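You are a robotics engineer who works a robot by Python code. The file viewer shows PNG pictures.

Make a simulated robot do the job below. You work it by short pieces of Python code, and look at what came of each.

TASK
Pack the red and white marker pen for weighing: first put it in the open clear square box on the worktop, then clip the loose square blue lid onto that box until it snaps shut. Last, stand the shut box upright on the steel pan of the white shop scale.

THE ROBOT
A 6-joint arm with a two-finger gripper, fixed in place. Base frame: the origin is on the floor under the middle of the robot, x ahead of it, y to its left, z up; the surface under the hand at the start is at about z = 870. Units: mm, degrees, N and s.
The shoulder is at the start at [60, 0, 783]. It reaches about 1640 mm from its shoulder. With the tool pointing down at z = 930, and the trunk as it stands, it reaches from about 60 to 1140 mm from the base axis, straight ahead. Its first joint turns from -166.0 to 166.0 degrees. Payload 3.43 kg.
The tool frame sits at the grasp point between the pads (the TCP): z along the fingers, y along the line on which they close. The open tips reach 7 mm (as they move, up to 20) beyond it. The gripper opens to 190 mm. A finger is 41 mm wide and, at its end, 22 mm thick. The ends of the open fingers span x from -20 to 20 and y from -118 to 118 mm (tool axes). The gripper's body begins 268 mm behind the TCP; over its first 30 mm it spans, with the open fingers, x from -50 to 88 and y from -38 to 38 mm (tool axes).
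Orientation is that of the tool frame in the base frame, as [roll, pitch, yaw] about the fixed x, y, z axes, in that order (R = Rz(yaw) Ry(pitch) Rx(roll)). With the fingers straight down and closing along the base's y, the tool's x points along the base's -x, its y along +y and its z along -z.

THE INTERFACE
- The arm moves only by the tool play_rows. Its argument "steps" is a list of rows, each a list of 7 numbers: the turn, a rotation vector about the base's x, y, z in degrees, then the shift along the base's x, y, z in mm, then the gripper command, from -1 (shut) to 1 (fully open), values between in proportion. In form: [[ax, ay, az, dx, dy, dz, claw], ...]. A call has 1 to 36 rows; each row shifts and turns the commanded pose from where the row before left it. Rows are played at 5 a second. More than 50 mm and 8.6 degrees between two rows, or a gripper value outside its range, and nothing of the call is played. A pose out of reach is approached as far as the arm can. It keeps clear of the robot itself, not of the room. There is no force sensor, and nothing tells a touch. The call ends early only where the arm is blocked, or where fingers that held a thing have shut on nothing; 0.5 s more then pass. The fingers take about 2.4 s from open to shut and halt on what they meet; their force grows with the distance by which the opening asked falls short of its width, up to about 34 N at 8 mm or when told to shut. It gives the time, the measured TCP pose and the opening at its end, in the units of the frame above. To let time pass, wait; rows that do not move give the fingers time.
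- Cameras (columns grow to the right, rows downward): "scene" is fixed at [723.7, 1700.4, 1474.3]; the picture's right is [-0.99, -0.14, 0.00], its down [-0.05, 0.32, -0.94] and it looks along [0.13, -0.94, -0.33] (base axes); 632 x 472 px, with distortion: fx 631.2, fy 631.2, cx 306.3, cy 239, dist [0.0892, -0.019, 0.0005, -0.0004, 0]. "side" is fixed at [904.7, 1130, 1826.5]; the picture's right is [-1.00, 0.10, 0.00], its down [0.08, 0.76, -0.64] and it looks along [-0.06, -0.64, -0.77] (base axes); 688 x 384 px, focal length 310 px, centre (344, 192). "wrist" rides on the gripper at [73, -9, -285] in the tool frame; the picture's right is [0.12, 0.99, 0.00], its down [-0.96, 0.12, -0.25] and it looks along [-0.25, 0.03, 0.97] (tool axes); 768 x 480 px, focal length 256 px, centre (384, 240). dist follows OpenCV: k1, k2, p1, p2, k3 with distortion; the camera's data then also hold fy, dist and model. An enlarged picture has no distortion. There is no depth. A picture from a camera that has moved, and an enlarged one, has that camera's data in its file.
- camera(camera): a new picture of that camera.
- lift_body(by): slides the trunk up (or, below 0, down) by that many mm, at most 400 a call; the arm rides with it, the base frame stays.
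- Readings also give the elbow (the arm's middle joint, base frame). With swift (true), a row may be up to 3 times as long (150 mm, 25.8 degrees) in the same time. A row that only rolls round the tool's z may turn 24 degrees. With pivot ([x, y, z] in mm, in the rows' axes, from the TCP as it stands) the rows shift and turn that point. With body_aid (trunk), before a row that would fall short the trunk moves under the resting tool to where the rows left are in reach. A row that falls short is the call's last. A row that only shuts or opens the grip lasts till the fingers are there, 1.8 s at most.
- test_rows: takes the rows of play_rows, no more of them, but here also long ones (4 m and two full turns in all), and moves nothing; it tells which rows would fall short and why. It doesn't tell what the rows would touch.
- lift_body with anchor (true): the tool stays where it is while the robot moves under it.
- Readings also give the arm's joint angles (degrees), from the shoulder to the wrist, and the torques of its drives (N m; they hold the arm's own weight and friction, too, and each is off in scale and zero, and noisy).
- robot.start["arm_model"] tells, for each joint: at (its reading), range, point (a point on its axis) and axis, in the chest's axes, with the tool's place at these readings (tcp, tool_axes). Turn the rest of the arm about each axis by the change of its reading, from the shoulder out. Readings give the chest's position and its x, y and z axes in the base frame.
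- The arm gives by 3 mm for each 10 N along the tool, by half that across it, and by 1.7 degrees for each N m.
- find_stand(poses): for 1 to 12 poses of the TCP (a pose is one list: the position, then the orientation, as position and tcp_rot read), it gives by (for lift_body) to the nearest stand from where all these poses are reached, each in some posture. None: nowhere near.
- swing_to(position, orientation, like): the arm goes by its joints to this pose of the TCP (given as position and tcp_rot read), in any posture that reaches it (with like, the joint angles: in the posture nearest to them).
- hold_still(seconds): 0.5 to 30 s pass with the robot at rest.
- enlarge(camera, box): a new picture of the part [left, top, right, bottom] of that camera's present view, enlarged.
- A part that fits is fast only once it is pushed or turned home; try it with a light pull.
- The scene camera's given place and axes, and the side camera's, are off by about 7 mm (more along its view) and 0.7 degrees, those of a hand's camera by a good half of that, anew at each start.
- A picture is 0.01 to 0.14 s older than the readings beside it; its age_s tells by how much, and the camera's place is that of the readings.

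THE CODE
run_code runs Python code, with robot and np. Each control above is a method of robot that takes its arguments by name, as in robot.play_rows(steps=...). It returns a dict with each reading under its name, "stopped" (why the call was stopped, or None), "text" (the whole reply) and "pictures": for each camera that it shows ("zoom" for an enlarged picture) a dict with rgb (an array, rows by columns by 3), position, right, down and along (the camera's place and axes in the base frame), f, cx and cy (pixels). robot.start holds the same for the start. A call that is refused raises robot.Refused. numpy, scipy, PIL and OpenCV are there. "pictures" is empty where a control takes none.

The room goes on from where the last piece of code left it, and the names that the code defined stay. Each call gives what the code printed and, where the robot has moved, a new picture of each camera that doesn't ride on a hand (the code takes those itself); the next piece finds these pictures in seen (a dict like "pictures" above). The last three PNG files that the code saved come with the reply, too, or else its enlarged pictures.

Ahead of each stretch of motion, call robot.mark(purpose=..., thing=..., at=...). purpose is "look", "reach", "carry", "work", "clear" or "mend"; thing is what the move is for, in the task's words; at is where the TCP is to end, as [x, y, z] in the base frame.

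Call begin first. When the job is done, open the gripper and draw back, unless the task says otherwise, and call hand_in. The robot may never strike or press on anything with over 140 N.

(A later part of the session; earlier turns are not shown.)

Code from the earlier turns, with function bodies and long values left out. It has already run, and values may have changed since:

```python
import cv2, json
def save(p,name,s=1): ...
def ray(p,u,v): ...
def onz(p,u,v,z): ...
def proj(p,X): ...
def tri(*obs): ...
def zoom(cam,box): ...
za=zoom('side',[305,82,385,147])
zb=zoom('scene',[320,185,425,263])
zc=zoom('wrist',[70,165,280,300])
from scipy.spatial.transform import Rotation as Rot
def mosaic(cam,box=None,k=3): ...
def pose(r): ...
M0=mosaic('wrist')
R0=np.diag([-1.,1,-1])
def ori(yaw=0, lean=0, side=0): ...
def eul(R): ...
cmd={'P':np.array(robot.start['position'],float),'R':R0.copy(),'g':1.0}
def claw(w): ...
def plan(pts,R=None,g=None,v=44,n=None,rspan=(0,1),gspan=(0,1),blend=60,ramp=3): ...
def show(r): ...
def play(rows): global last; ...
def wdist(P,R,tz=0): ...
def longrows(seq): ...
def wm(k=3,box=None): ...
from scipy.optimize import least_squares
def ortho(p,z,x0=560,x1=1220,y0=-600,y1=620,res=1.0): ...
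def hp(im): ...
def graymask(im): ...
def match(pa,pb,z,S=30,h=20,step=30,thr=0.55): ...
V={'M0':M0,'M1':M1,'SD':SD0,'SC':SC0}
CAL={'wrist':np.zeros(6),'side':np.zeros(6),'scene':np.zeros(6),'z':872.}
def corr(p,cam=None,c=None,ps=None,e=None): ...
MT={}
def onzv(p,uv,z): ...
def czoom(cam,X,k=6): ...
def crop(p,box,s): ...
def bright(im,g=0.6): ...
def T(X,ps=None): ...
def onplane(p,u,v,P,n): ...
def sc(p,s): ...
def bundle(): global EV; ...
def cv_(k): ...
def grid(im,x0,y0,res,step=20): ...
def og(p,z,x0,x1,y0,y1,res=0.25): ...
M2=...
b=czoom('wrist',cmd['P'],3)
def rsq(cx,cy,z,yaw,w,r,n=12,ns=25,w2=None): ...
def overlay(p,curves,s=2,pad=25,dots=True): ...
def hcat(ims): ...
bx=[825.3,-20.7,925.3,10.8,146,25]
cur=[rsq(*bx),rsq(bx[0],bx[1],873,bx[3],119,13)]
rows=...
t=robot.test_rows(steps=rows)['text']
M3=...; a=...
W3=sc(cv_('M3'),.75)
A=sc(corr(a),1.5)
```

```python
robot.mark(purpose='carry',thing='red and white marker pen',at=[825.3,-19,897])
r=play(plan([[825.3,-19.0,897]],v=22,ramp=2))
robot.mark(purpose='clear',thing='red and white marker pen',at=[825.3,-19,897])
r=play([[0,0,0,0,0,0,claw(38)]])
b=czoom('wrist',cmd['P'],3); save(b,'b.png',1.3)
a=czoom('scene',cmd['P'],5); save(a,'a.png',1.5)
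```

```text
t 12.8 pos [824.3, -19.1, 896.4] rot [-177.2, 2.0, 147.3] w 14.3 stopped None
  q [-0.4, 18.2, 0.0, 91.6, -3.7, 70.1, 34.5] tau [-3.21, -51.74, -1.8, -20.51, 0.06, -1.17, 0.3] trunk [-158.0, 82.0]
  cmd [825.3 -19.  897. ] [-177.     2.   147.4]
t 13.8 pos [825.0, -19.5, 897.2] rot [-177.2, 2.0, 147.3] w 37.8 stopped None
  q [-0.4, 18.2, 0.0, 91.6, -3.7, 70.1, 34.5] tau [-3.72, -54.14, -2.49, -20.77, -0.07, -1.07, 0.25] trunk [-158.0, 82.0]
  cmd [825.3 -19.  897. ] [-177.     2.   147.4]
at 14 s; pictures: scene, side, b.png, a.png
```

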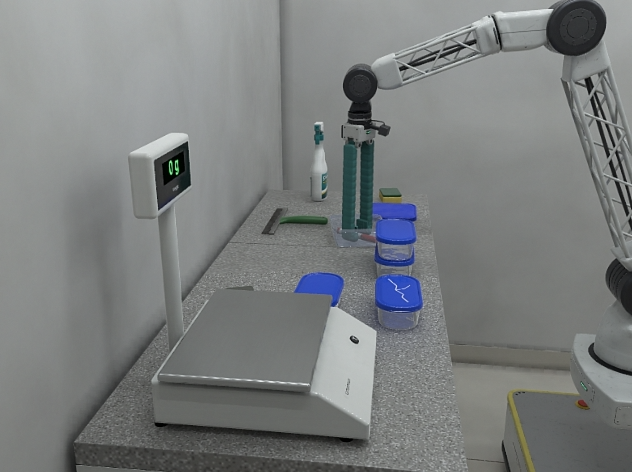

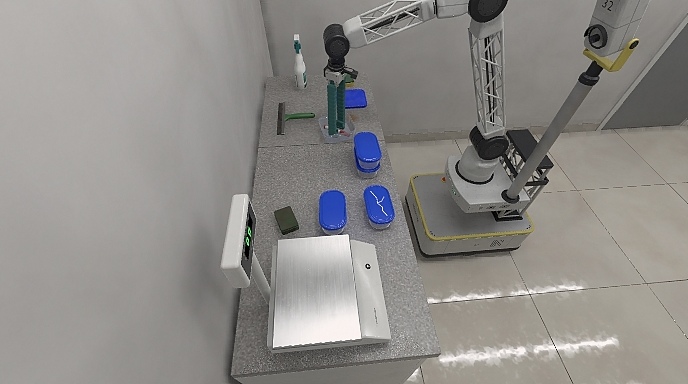

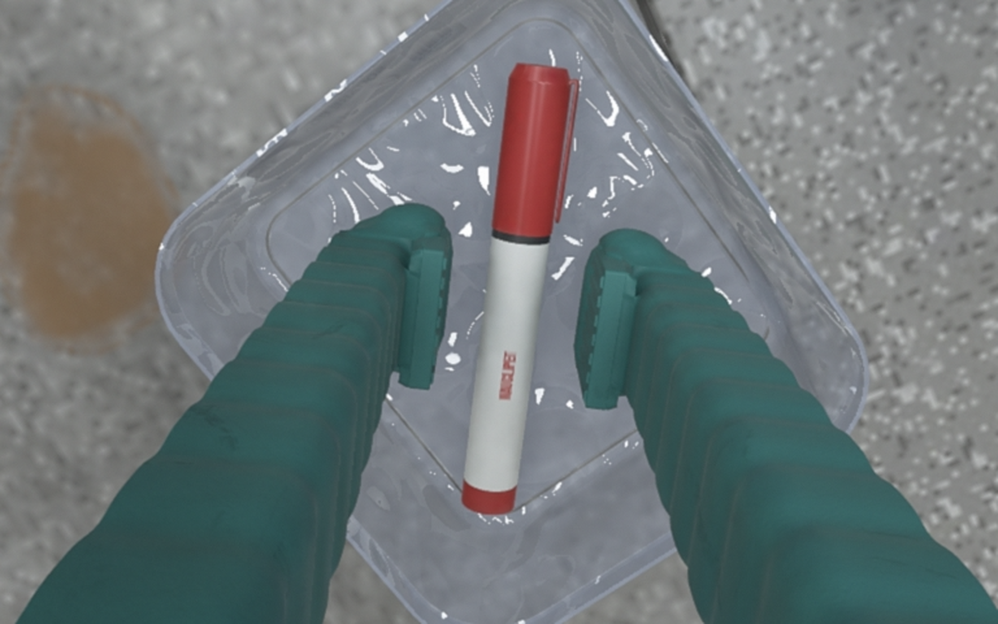

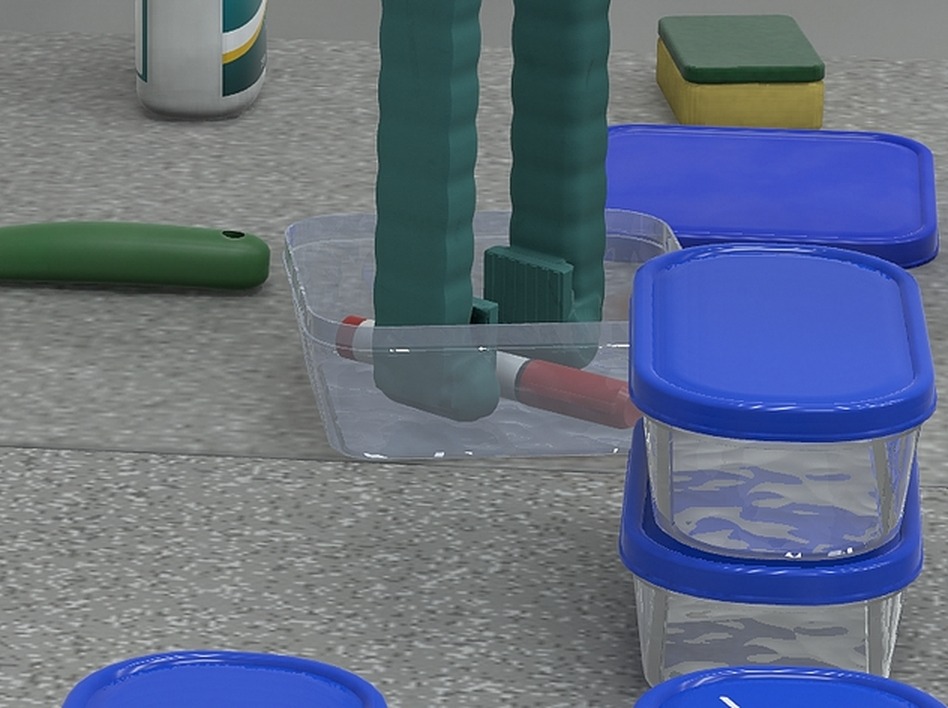

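```python
SDv,SCv=sc(cv_('SD'),0.7),cv_('SC')
pan=[]
for a_,b_ in zip([(211,1006),(505,984),(558,1420),(189,1455)],[(388,755),(847,779),(757,1131),(158,1088)]):
    X,e=tri((SDv,*a_),(SCv,*b_)); pan.append(X); print(X,e)
pan=np.array(pan); print(pan.mean(0))
print('display',tri((SDv,89,840),(SCv,274,165)),tri((SDv,55,1112),(SCv,139,243)),tri((SDv,94,1175),(SCv,156,441)))
for nm,P,R in [('l22 y25',[945,740,1038],ori(25,22)),('l22 y25 up',[935,730,1075],ori(25,22)),('l22 y11',[940,725,1038],ori(11,22)),('l22 y11 up',[930,715,1075],ori(11,22)),('l24 y11',[940,725,1038],ori(11,24))]:
    print(nm,round(wdist(P,R)),robot.test_rows(steps=longrows([([800,100,1100],R),(P,R)]))['text'])
M4=wm(); V['M4']=M4
for a_,b_ in [('M4','M1'),('M4','M3'),('M4','SD')]:
    MT[a_,b_]=match(corr(V[a_]),corr(V[b_]),CAL['z'],S=8); print(a_,b_,len(MT[a_,b_]))
bundle()
save(hcat([og(cv_('M4'),925.3,725,925,-120,80),og(cv_('M3'),925.3,725,925,-120,80)]),'a.png')
save(hcat([og(cv_('M3'),1000,620,900,-20,260,0.4),og(cv_('M0'),1000,620,900,-20,260,0.4)]),'b.png')
```

```text
[1060.8  603.3  975.3] [0.9, 0.9]
[837.2 603.8 975.3] [1.0, 1.0]
[837.8 915.2 975.7] [0.3, 0.3]
[1062.   914.4  975.5] [1.4, 1.4]
[949.5 759.2 975.4]
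display (array([1073. ,  682.2, 1279.3]), [0.1, 0.1]) (array([1072.6,  840.2, 1279.8]), [0.2, 0.2]) (array([1073.1,  837.1, 1204.1]), [0.5, 0.5])
l22 y25 1190 every row is in reach
l22 y25 up 1199 every row is in reach
l22 y11 1192 every row is in reach
l22 y11 up 1201 every row is in reach
l24 y11 1179 every row is in reach
M4 M1 143
M4 M3 191
M4 SD 164
rms 0.2787744678893429 med 0.043434259913965434
{'wrist': array([-5.97, -3.4 ,  8.89,  0.1 ,  0.47,  0.21]), 'side': array([ 0.27, -3.01, -1.85,  0.34,  0.22,  0.23]), 'scene': array([ 5.76,  0.91, -1.39,  0.18, -0.25, -0.12]), 'z': np.float64(871.2510836937051)}
sd [0.23 0.24 0.35 0.03 0.03 0.05 0.91 0.8  0.64 0.01 0.02 0.04 1.24 1.21
 0.48 0.01 0.01 0.04 0.37]
{'M0': array([-0.46, -0.2 ,  0.32,  0.08, -0.01, -0.02]), 'M1': array([ 0.22, -0.27,  0.01,  0.04,  0.05, -0.01]), 'M2': array([ 0.01,  0.25,  0.08,  0.03,  0.02, -0.  ]), 'M3': array([ 0.02, -0.2 ,  0.14, -0.1 ,  0.02,  0.08]), 'M4': array([ 1.04,  0.55, -0.46, -0.03, -0.03, -0.04])}
at 14 s; pictures: scene, side, a.png, b.png
```

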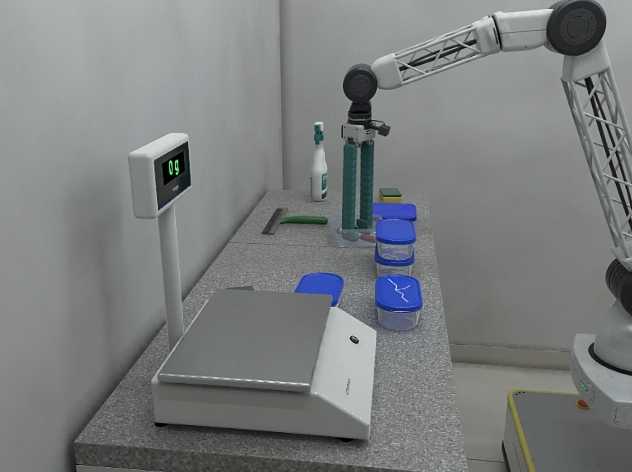

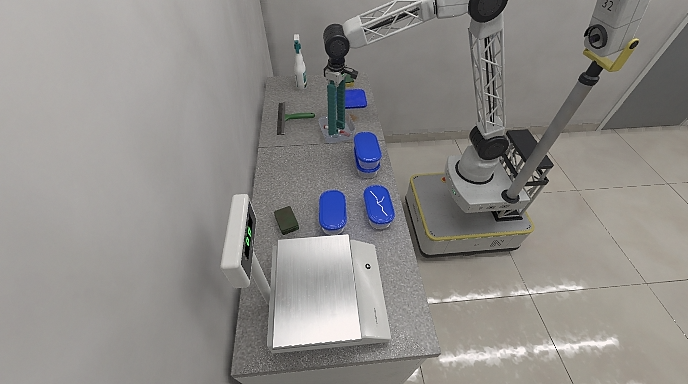

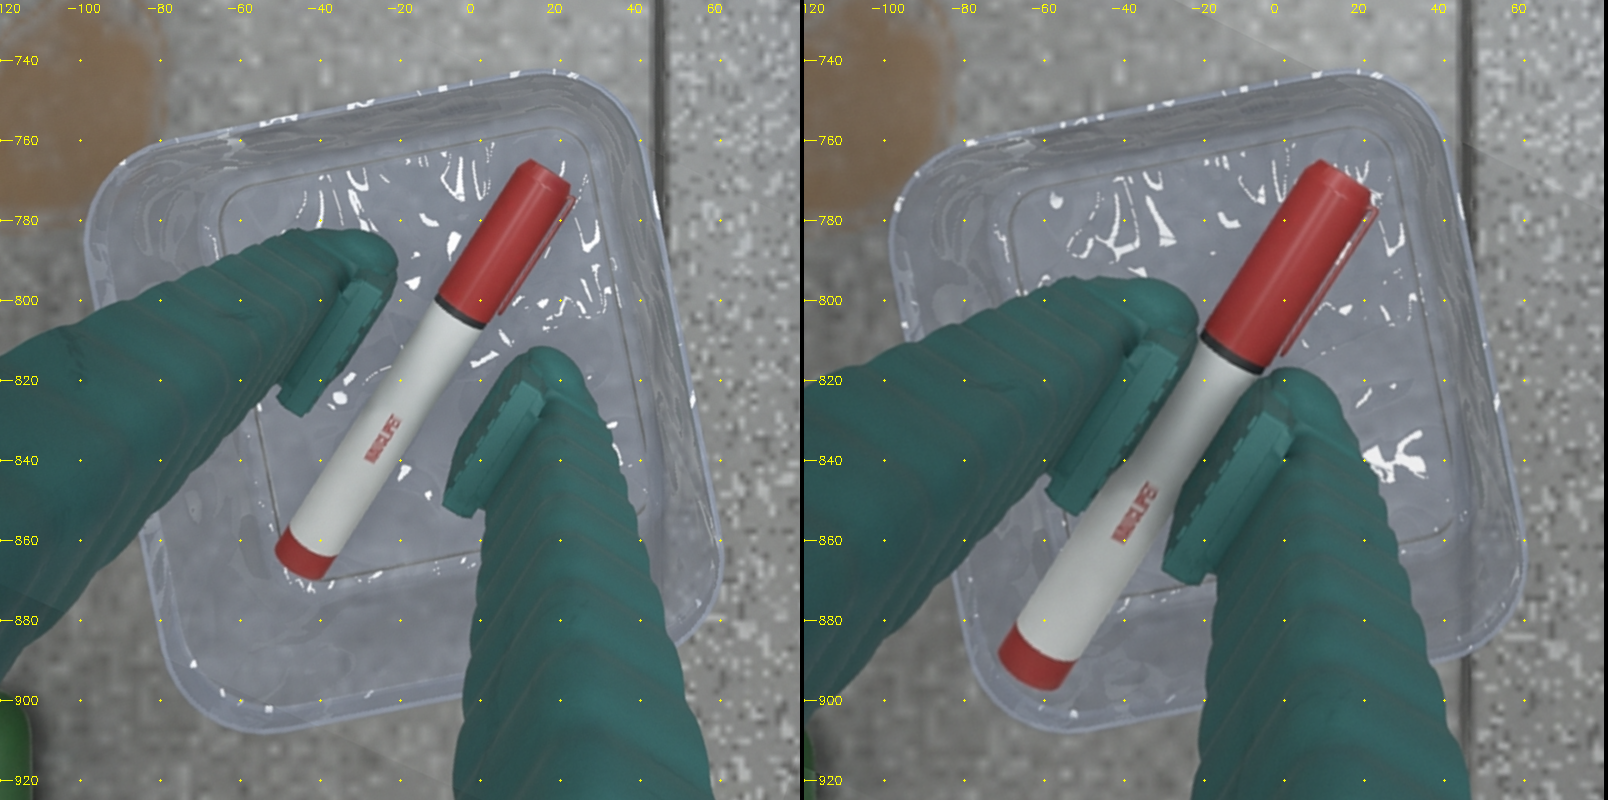

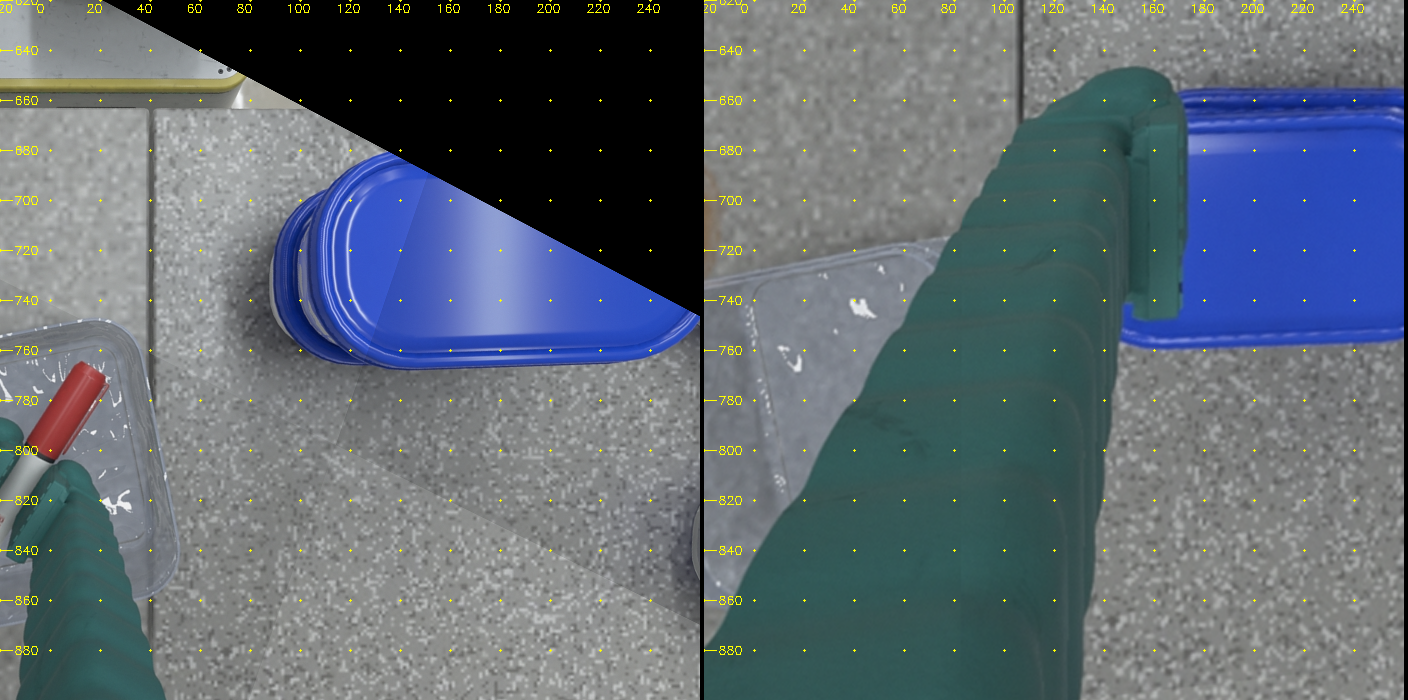

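```python
LEAN=22
rows=plan([[825.3,-19,1000],[740,-279.3,985],[740,-279.3,912]],ori(-0.2,LEAN,0),claw(176),v=42,rspan=(0.17,0.85),gspan=(0.2,0.7),blend=55,ramp=3)
t=robot.test_rows(steps=rows)['text']; print(len(rows),t)
print(np.c_[cmd['P']+np.cumsum(np.array(rows)[:,3:6],0),(np.array(rows)[:,6]+1)*95])
if 'every row' in t:
    robot.mark(purpose='reach',thing='loose square blue lid',at=[740,-279.3,892])
    r=play(rows)
    M5=wm(); save(M5,'m5.png',0.75)
    a=czoom('scene',cmd['P'],6); save(a,'a.png',1.5)
    b=czoom('side',cmd['P'],6); save(b,'b.png',1.8)
```

```text
13 every row is in reach
[[ 825.3  -19.   906.2   38. ]
 [ 825.3  -19.   928.4   38. ]
 [ 824.7  -20.9  963.7   46.5]
 [ 817.3  -43.3  993.1   67.7]
 [ 805.2  -80.2  996.5   89. ]
 [ 793.  -117.5  994.3  110.2]
 [ 780.8 -154.8  992.2  131.4]
 [ 768.6 -192.1  990.   152.6]
 [ 756.4 -229.4  987.8  173.9]
 [ 745.1 -263.8  974.4  176. ]
 [ 740.3 -278.4  943.4  176. ]
 [ 740.  -279.3  921.2  176. ]
 [ 740.  -279.3  912.   176. ]]
t 16.9 pos [739.2, -281.7, 912.2] rot [180.0, 22.1, 179.8] w 175.8 stopped None
  q [28.2, 5.4, 0.0, 111.1, 14.7, 44.8, -36.8] tau [-4.64, -36.91, -2.74, -20.79, 0.38, -1.36, 0.17] trunk [-158.0, 82.0]
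  cmd [ 740.  -279.3  912. ] [-180.    22.   179.8]
at 17 s; pictures: scene, side, m5.png, a.png, b.png
```

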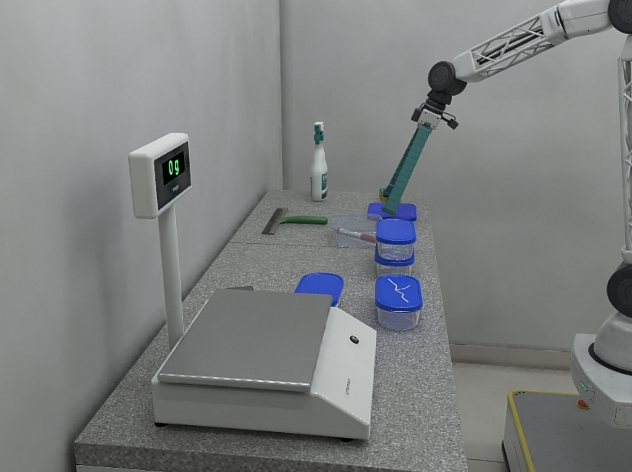

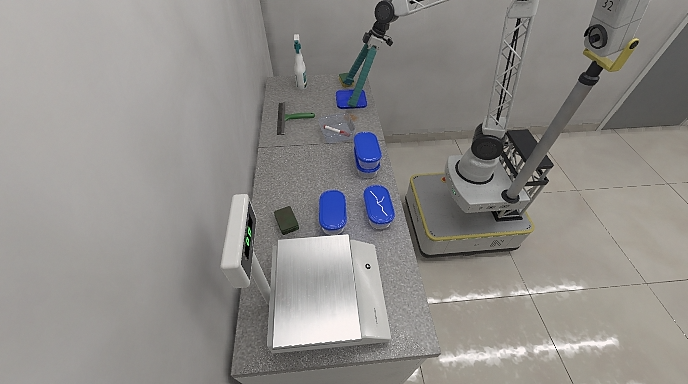

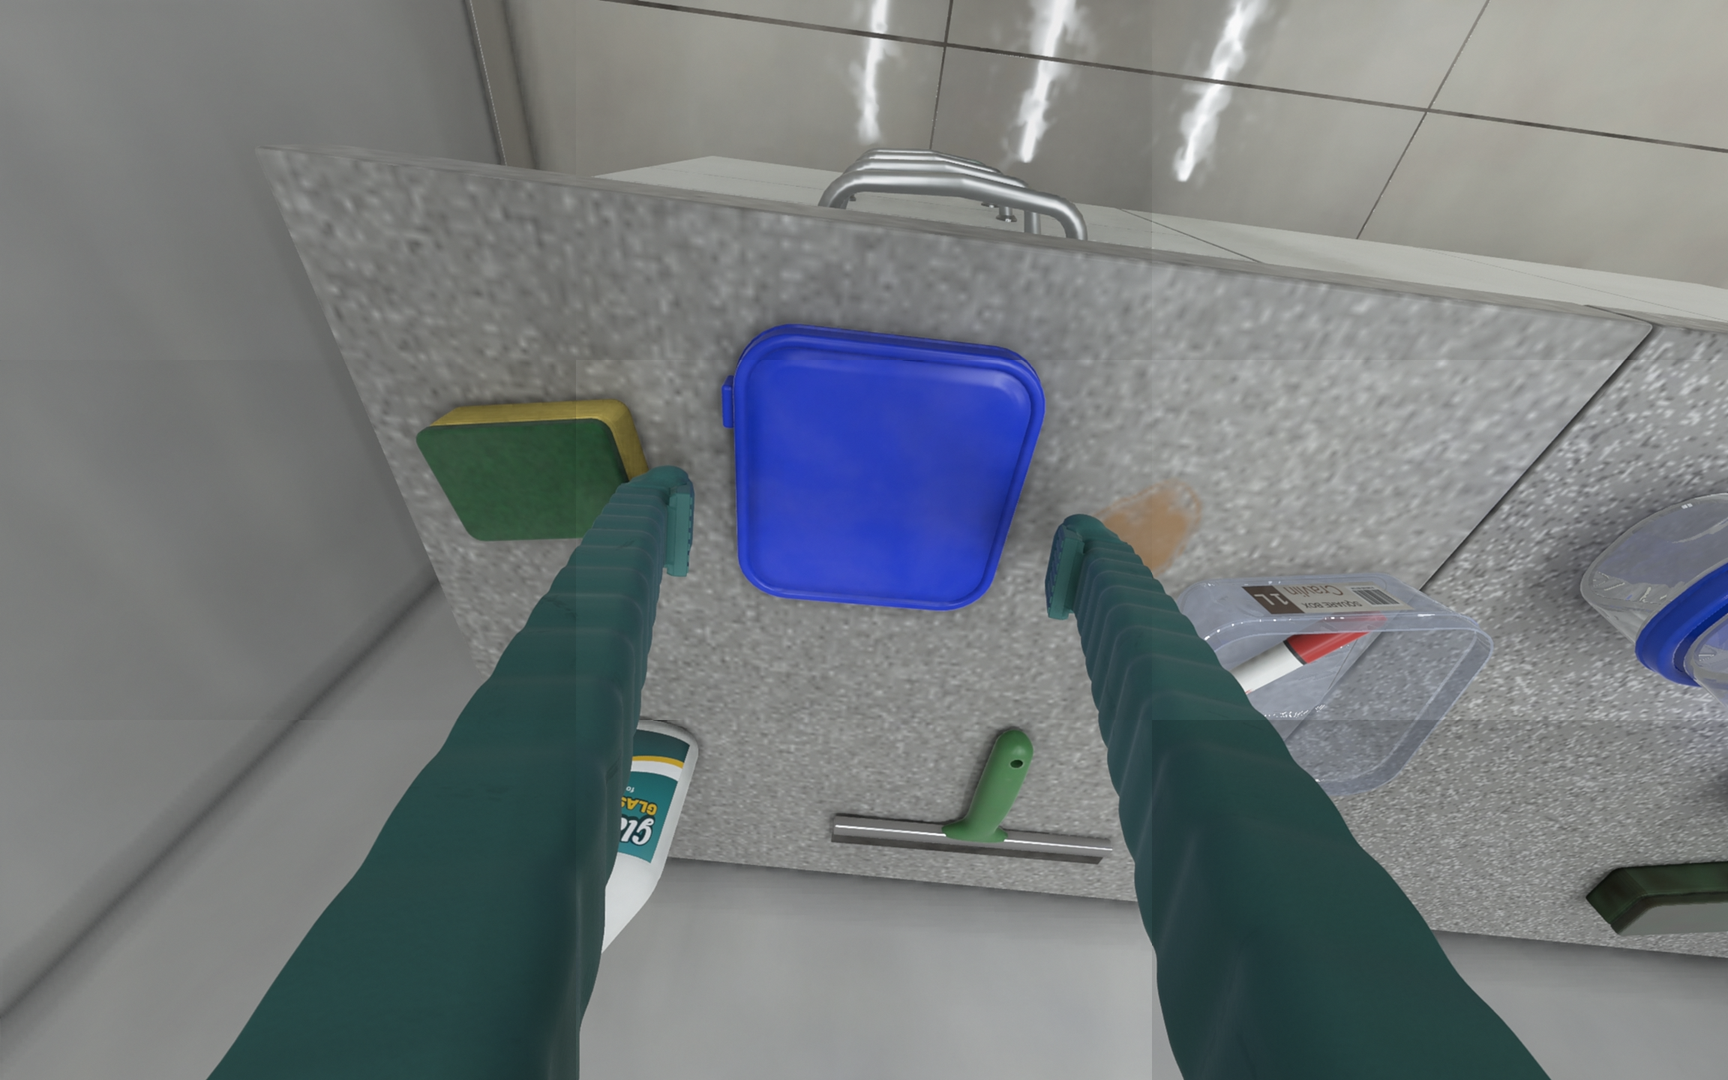

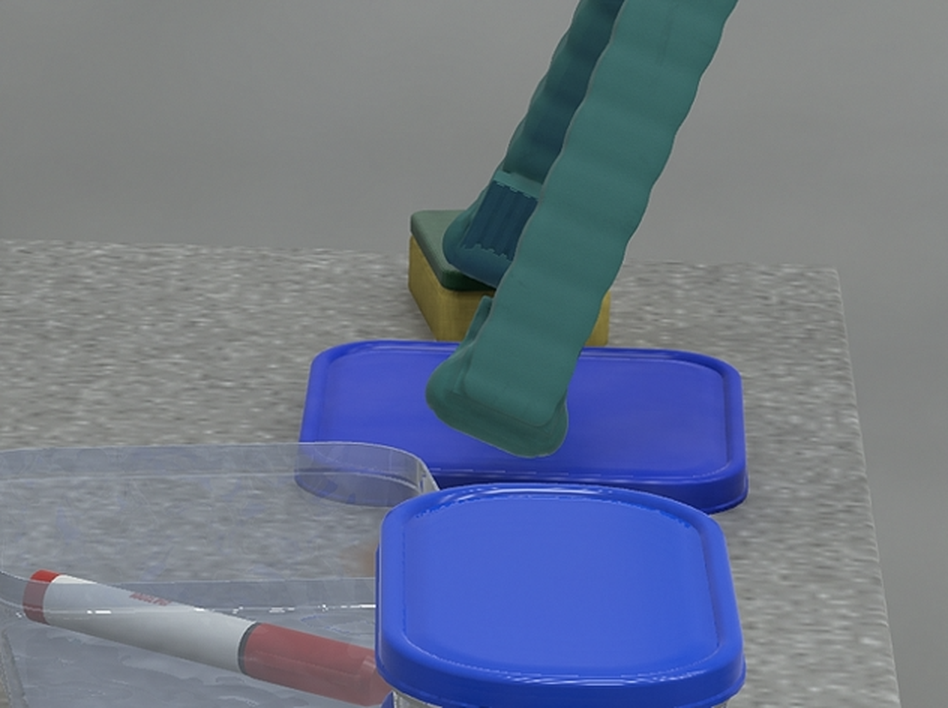

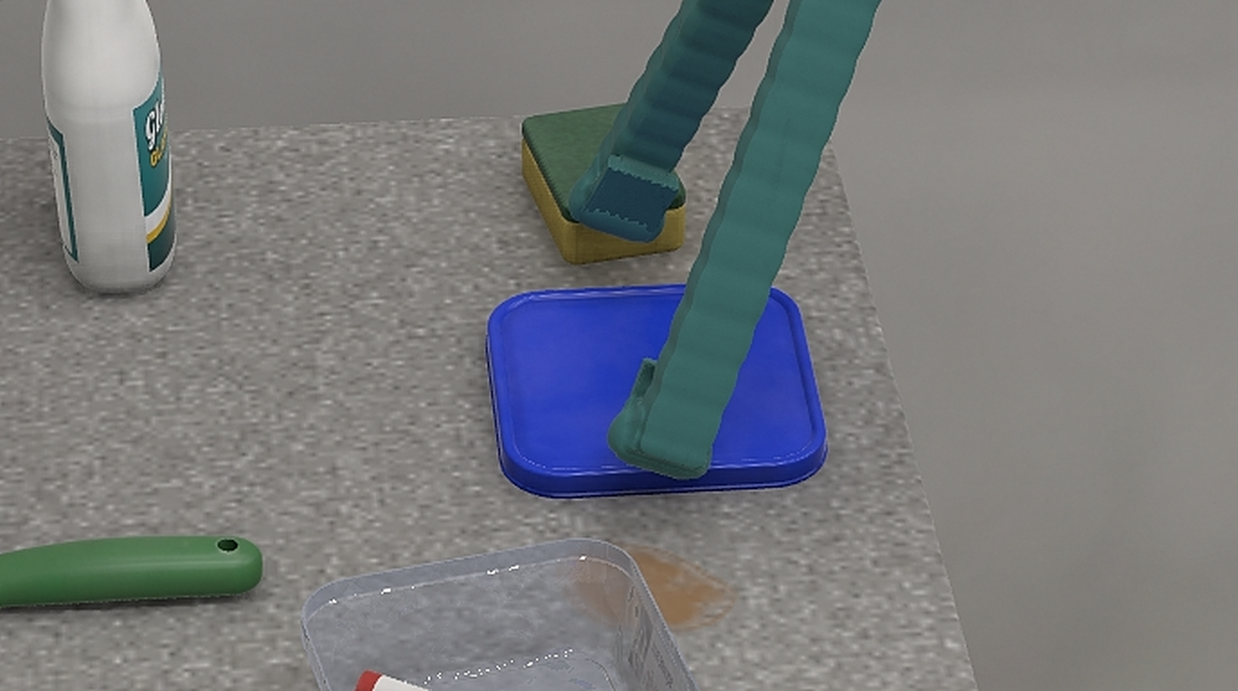

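```python
def camR(p): return np.stack([p['right'],p['down'],p['along']],1)
RC=R0.T@camR(M0); TC=R0.T@(M0['position']-M0['pose'][0])
def ppose(p):
    R=camR(p)@RC.T; R=Rot.from_matrix(R).as_matrix(); return p['position']-R@TC,R
for k in ('M1','M2','M3','M4'): print(k,ppose(V[k])[0],V[k]['pose'][0])
print(ppose(M5)[0],np.round(eul(ppose(M5)[1]),2))
V['M5']=M5
for a_,b_ in [('M5','M1'),('M5','M3'),('M5','SD'),('M5','M0')]:
    MT[a_,b_]=match(corr(V[a_]),corr(V[b_]),CAL['z'],S=8); print(a_,b_,len(MT[a_,b_]))
bundle()
A=sc(corr(a),1.5)
print('lowest point of near finger',onplane(A,535,457,np.array([0,-281.7+98,0]),np.array([0,1.,0])))
lid=[729.2,-279.3,886,-0.2,155.5,28]
cur=[rsq(*lid,w2=149),rsq(729.2,-279.3,871.5,-0.2,157,29,w2=150.5)]
save(hcat([overlay(cv_('M5'),cur,2),overlay(cv_('M3'),cur,2)]),'a.png')
cur=[rsq(825.2,-19.3,925.3,10.8,150,25,w2=143.5)]
save(hcat([overlay(cv_('M5'),cur,2),overlay(cv_('M4'),cur,2,8)]),'b.png')
```

```text
M1 [ 973.3 -215.7 1050.7] [ 974.9 -215.6 1049.5]
M2 [1073.9 -363.5  894.8] [1074.9 -362.2  894.6]
M3 [824.1 -18.7 962.2] [825.8 -19.1 961.6]
M4 [823.5 -19.1 897.1] [825.  -19.5 897.2]
[ 737.4 -280.9  912.5] [179.8  22.1 179.7]
M5 M1 133
M5 M3 128
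M5 SD 159
M5 M0 157
rms 0.26139962072070616 med 0.04308743491992573
{'wrist': array([-5.95, -3.43,  8.99,  0.1 ,  0.45,  0.18]), 'side': array([ 0.06, -2.82, -1.71,  0.34,  0.22,  0.24]), 'scene': array([ 5.43,  1.23, -1.37,  0.18, -0.25, -0.11]), 'z': np.float64(871.1100192023331)}
sd [0.22 0.23 0.34 0.03 0.03 0.04 0.87 0.78 0.62 0.01 0.01 0.04 1.18 1.16
 0.48 0.01 0.01 0.04 0.34]
{'M0': array([-0.62, -0.24,  0.44,  0.08, -0.  , -0.03]), 'M1': array([ 0.23, -0.4 ,  0.1 ,  0.04,  0.06, -0.03]), 'M2': array([ 0.05,  0.12,  0.13,  0.02,  0.03, -0.02]), 'M3': array([-0.01, -0.29,  0.2 , -0.09,  0.03,  0.07]), 'M4': array([ 1.  ,  0.45, -0.42, -0.03, -0.01, -0.05]), 'M5': array([ 0.17,  0.46, -0.27, -0.01, -0.07,  0.06])}
lowest point of near finger [ 724.6 -183.7  897.7]
at 17 s; pictures: a.png
```

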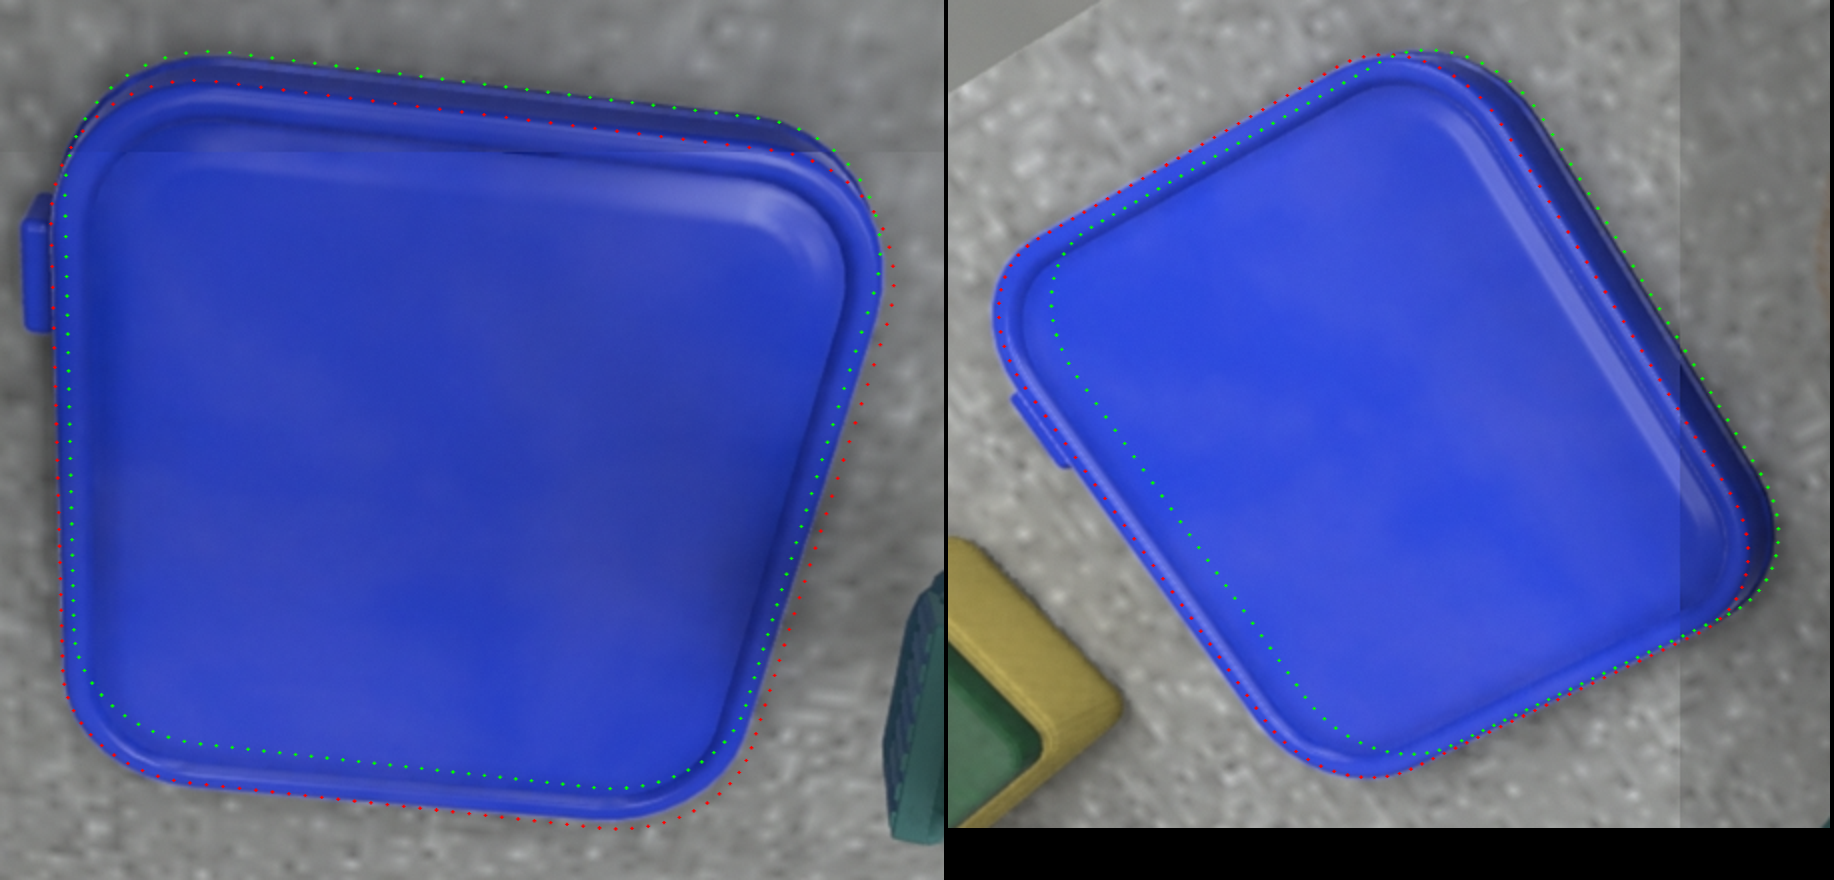

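```python
from scipy import ndimage as ndi
def lidpts(pose6,sh):
    w,w2,r,h,fl=sh
    pts=np.vstack([rsq(0,0,0.3,0,w+2*fl,r+fl,8,2,w2+2*fl),rsq(0,0,1.5,0,w+2*fl,r+fl,8,2,w2+2*fl),rsq(0,0,h-2.5,0,w,r,8,2,w2),rsq(0,0,h-0.75,0,w-1.5,r-.75,8,2,w2-1.5),rsq(0,0,h,0,w-5,r-2.5,8,2,w2-5)])
    return pts@Rot.from_euler('xyz',pose6[3:],degrees=True).as_matrix().T+pose6[:3]
def bluecontour(p,X):
    f=cv2.GaussianBlur(p['rgb'].astype(np.float32),(0,0),0.8)
    s=f[...,2]-np.maximum(f[...,0],f[...,1]); s=s/(f[...,2]+20)
    m=s>0.30; lab,n=ndi.label(m); u,v=proj(p,X)[0].astype(int)
    l=lab[v,u]
    if l==0:
        d,idx=ndi.distance_transform_edt(lab==0,return_indices=True); l=lab[idx[0][v,u],idx[1][v,u]]
    m=ndi.binary_fill_holes(lab==l)
    c=max(cv2.findContours(m.astype(np.uint8),cv2.RETR_EXTERNAL,cv2.CHAIN_APPROX_NONE)[0],key=len)[:,0]
    teal=ndi.binary_dilation(ndi.binary_opening((f[...,1]-f[...,0]>18)&(f[...,2]-f[...,1]<0.45*f[...,2]-8)&~m,iterations=2),iterations=6)
    ok=~teal[c[:,1],c[:,0]]&(c[:,0]>3)&(c[:,1]>3)&(c[:,0]<m.shape[1]-4)&(c[:,1]<m.shape[0]-4)
    return c[ok][::4]+0.5
def hulldist(uv,c):
    h=cv2.convexHull(uv.astype(np.float32),returnPoints=False)[:,0]; H=uv[h]
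    e=np.roll(H,-1,0)-H; n=np.c_[e[:,1],-e[:,0]]; n/=np.linalg.norm(n,axis=1)[:,None]+1e-12
    if ((H-H.mean(0))*n).sum()<0: n=-n
    return (c@n.T-(H*n).sum(1)).max(1)+0.5
def fitlid(views,p0,sh,fitshape=False,fixed=()):
    cs=[]
    for p in views:
        c=bluecontour(p,np.array(p0[:3])+[0,0,12]); s=np.dot(np.array(p0[:3])-p['position'],p['along'])/p['f']
        d=hulldist(proj(p,lidpts(np.array(p0),sh)),c)*s; cs.append((c[abs(d)<6],s))
    def res(x):
        P=lidpts(x[:6],x[6:] if fitshape else sh)
        return np.concatenate([hulldist(proj(p,P),c)*s for p,(c,s) in zip(views,cs)]+[[(x[i]-p0[i])*50 for i in fixed]])
    s=least_squares(res,np.r_[p0,sh] if fitshape else np.array(p0,float),loss='cauchy',f_scale=0.4,diff_step=None,x_scale=1.0)
    with np.printoptions(precision=2): print(s.x,'med',round(float(np.median(abs(s.fun))),2),[len(c) for c,_ in cs])
    return s.x
x=fitlid([cv_('M0'),cv_('M1'),cv_('M3'),cv_('M4'),cv_('M5'),cv_('SD'),corr(zb)],[729.2,-279.3,871.2,0,0,0],[155,149,28,16,0.7],True)
LSH=x[6:]; LP0=x[:6]
cur=[lidpts(LP0,LSH)]
save(hcat([overlay(cv_('M5'),cur,2),overlay(corr(za),cur,4,10)]),'l1.png')
save(overlay(corr(zb),cur,4,10),'l2.png')
cur=[rsq(825.2,-19.3,925.3,10.8,150,25,w2=143.5)]
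save(hcat([overlay(cv_('M5'),cur,2,5),overlay(cv_('M4'),cur,1,8)]),'l3.png')
```

```text
[ 728.95 -279.92  874.     -2.11    0.     -0.16  156.27  148.41   29.08
   13.26    0.75] med 0.14 [171, 190, 248, 295, 318, 131, 127]
at 17 s; pictures: l1.png, l2.png, l3.png
```

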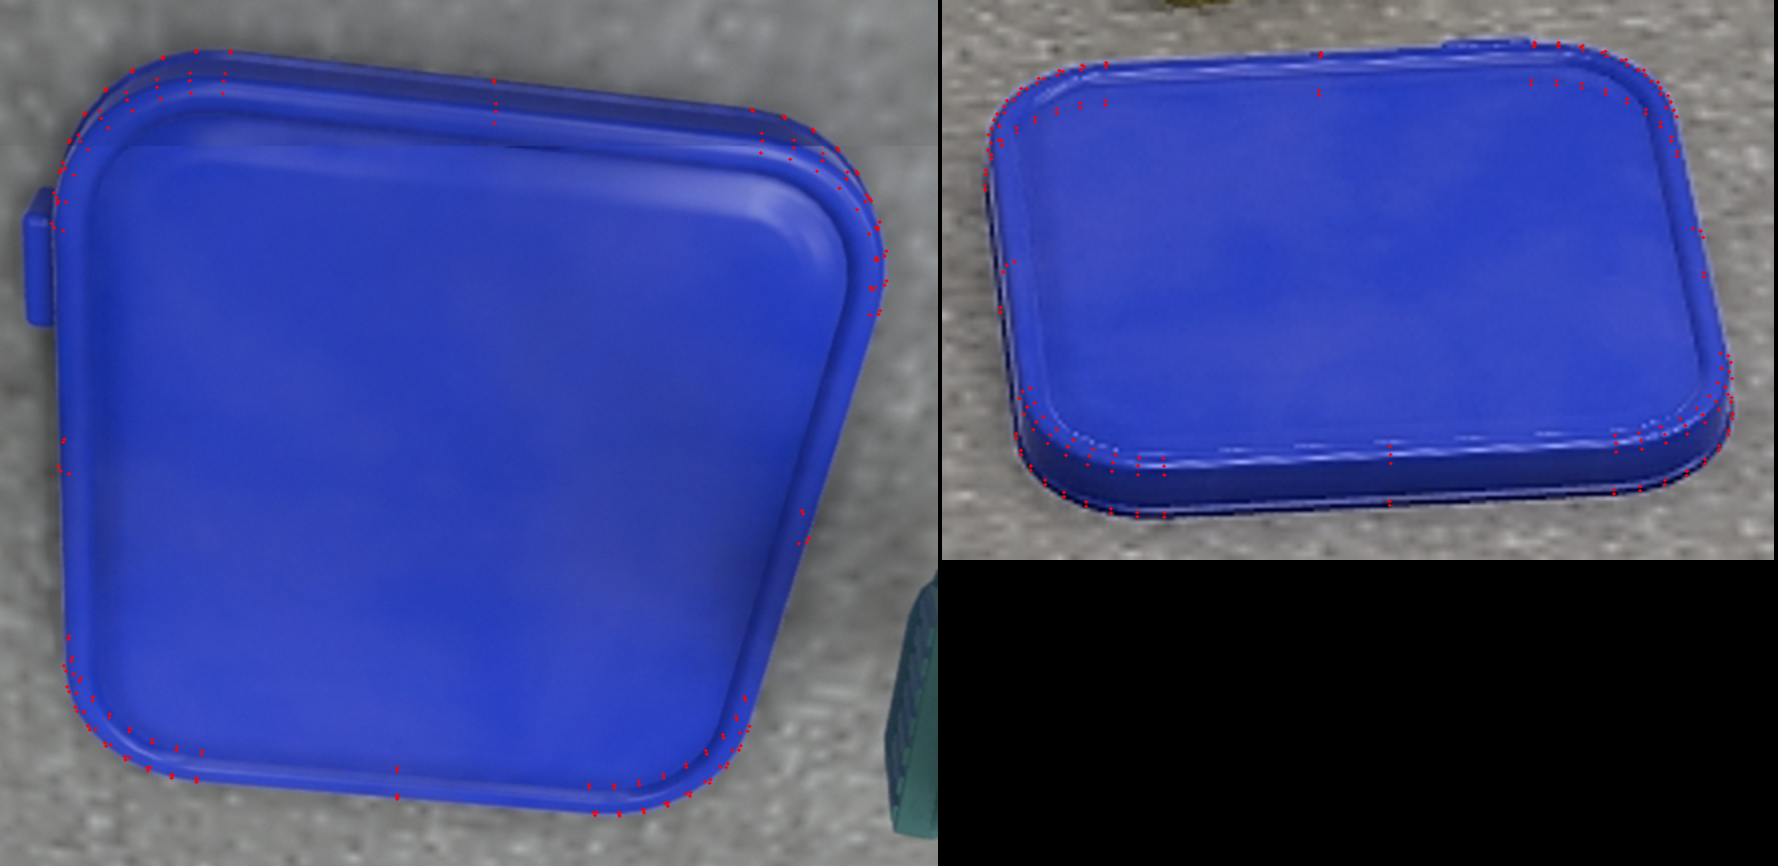

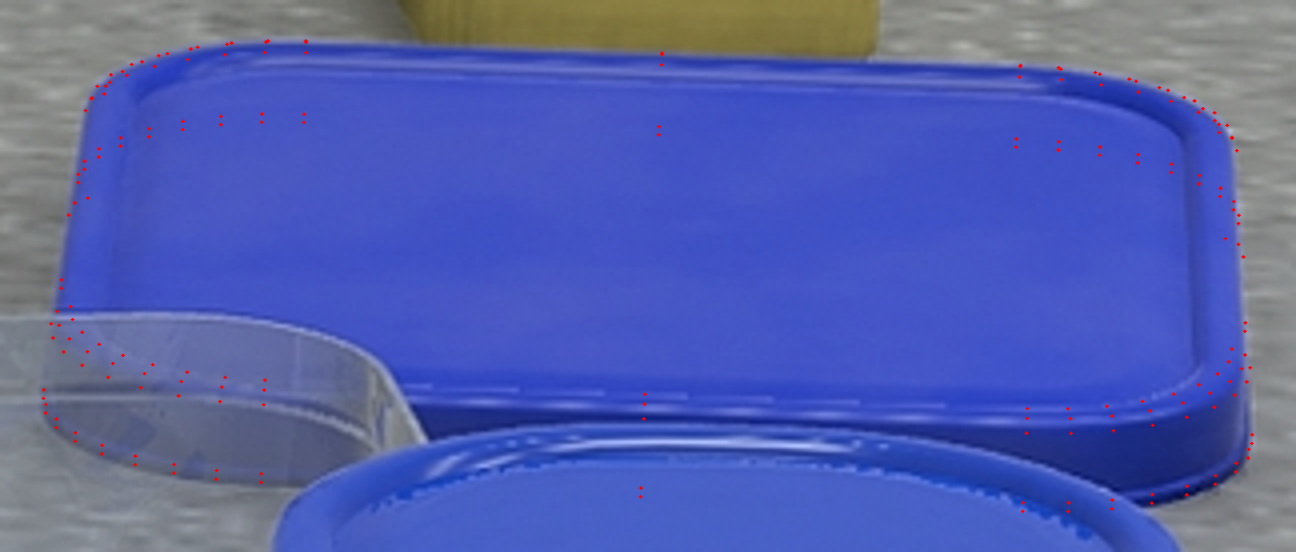

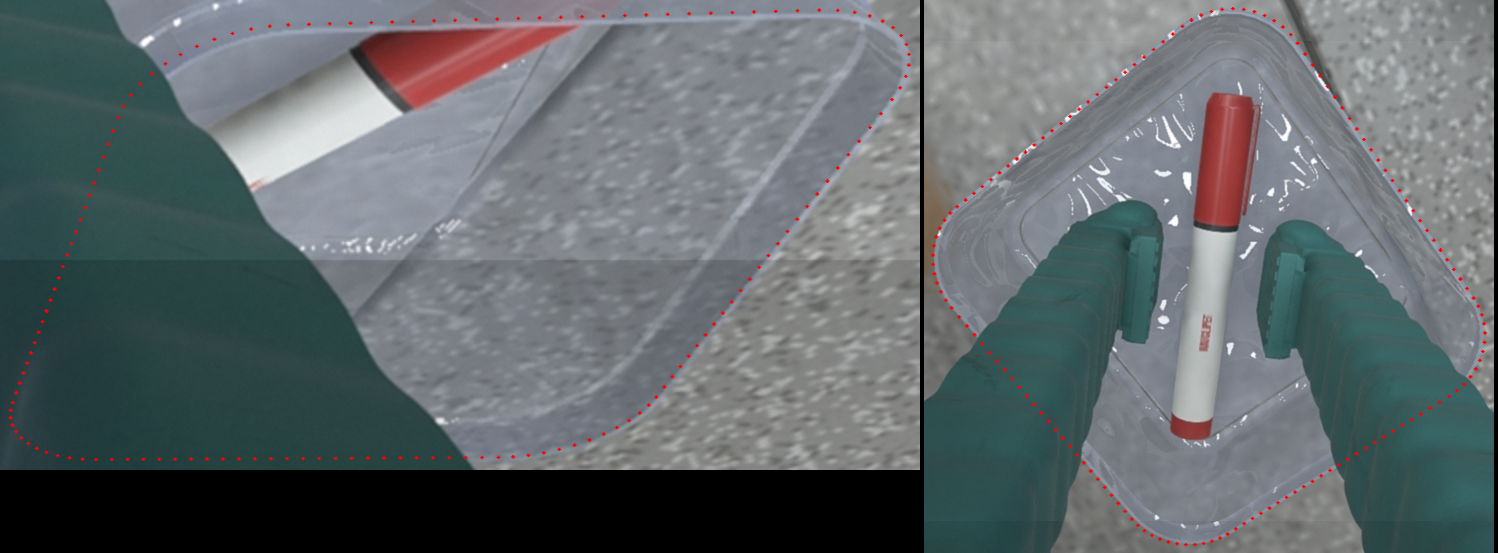

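```python
robot.mark(purpose='reach',thing='loose square blue lid',at=[739.7,-279.4,893])
rows=plan([[739.7,-279.4,893]],ori(-0.2,LEAN,2.1),claw(165),v=10,ramp=2)
rows+=[[0,0,0,0,0,0,claw(134)]]
r=play(rows)
M6=wm(3,[256,120,512,280]); save(M6,'m6.png',1.8)
a=czoom('scene',cmd['P'],6); save(a,'a6.png',1.5)
b=czoom('side',cmd['P'],6); save(b,'b6.png',1.8)
x=fitlid([corr(M6),corr(a),corr(b)],LP0,LSH)
```

```text
t 18.3 pos [738.6, -280.9, 893.3] rot [-177.8, 21.8, -179.3] w 149.8 stopped None
  q [26.9, 5.5, 0.0, 113.1, 12.0, 41.5, -34.8] tau [-4.14, -35.85, -2.57, -19.77, 0.01, -1.29, 0.33] trunk [-158.0, 82.0]
  cmd [ 739.7 -279.4  893. ] [-177.7   22.  -179.4]
[ 728.88 -282.18  873.39   -2.01    0.54   -0.11] med 0.15 [281, 61, 56]
at 18 s; pictures: scene, side, m6.png, a6.png, b6.png
```

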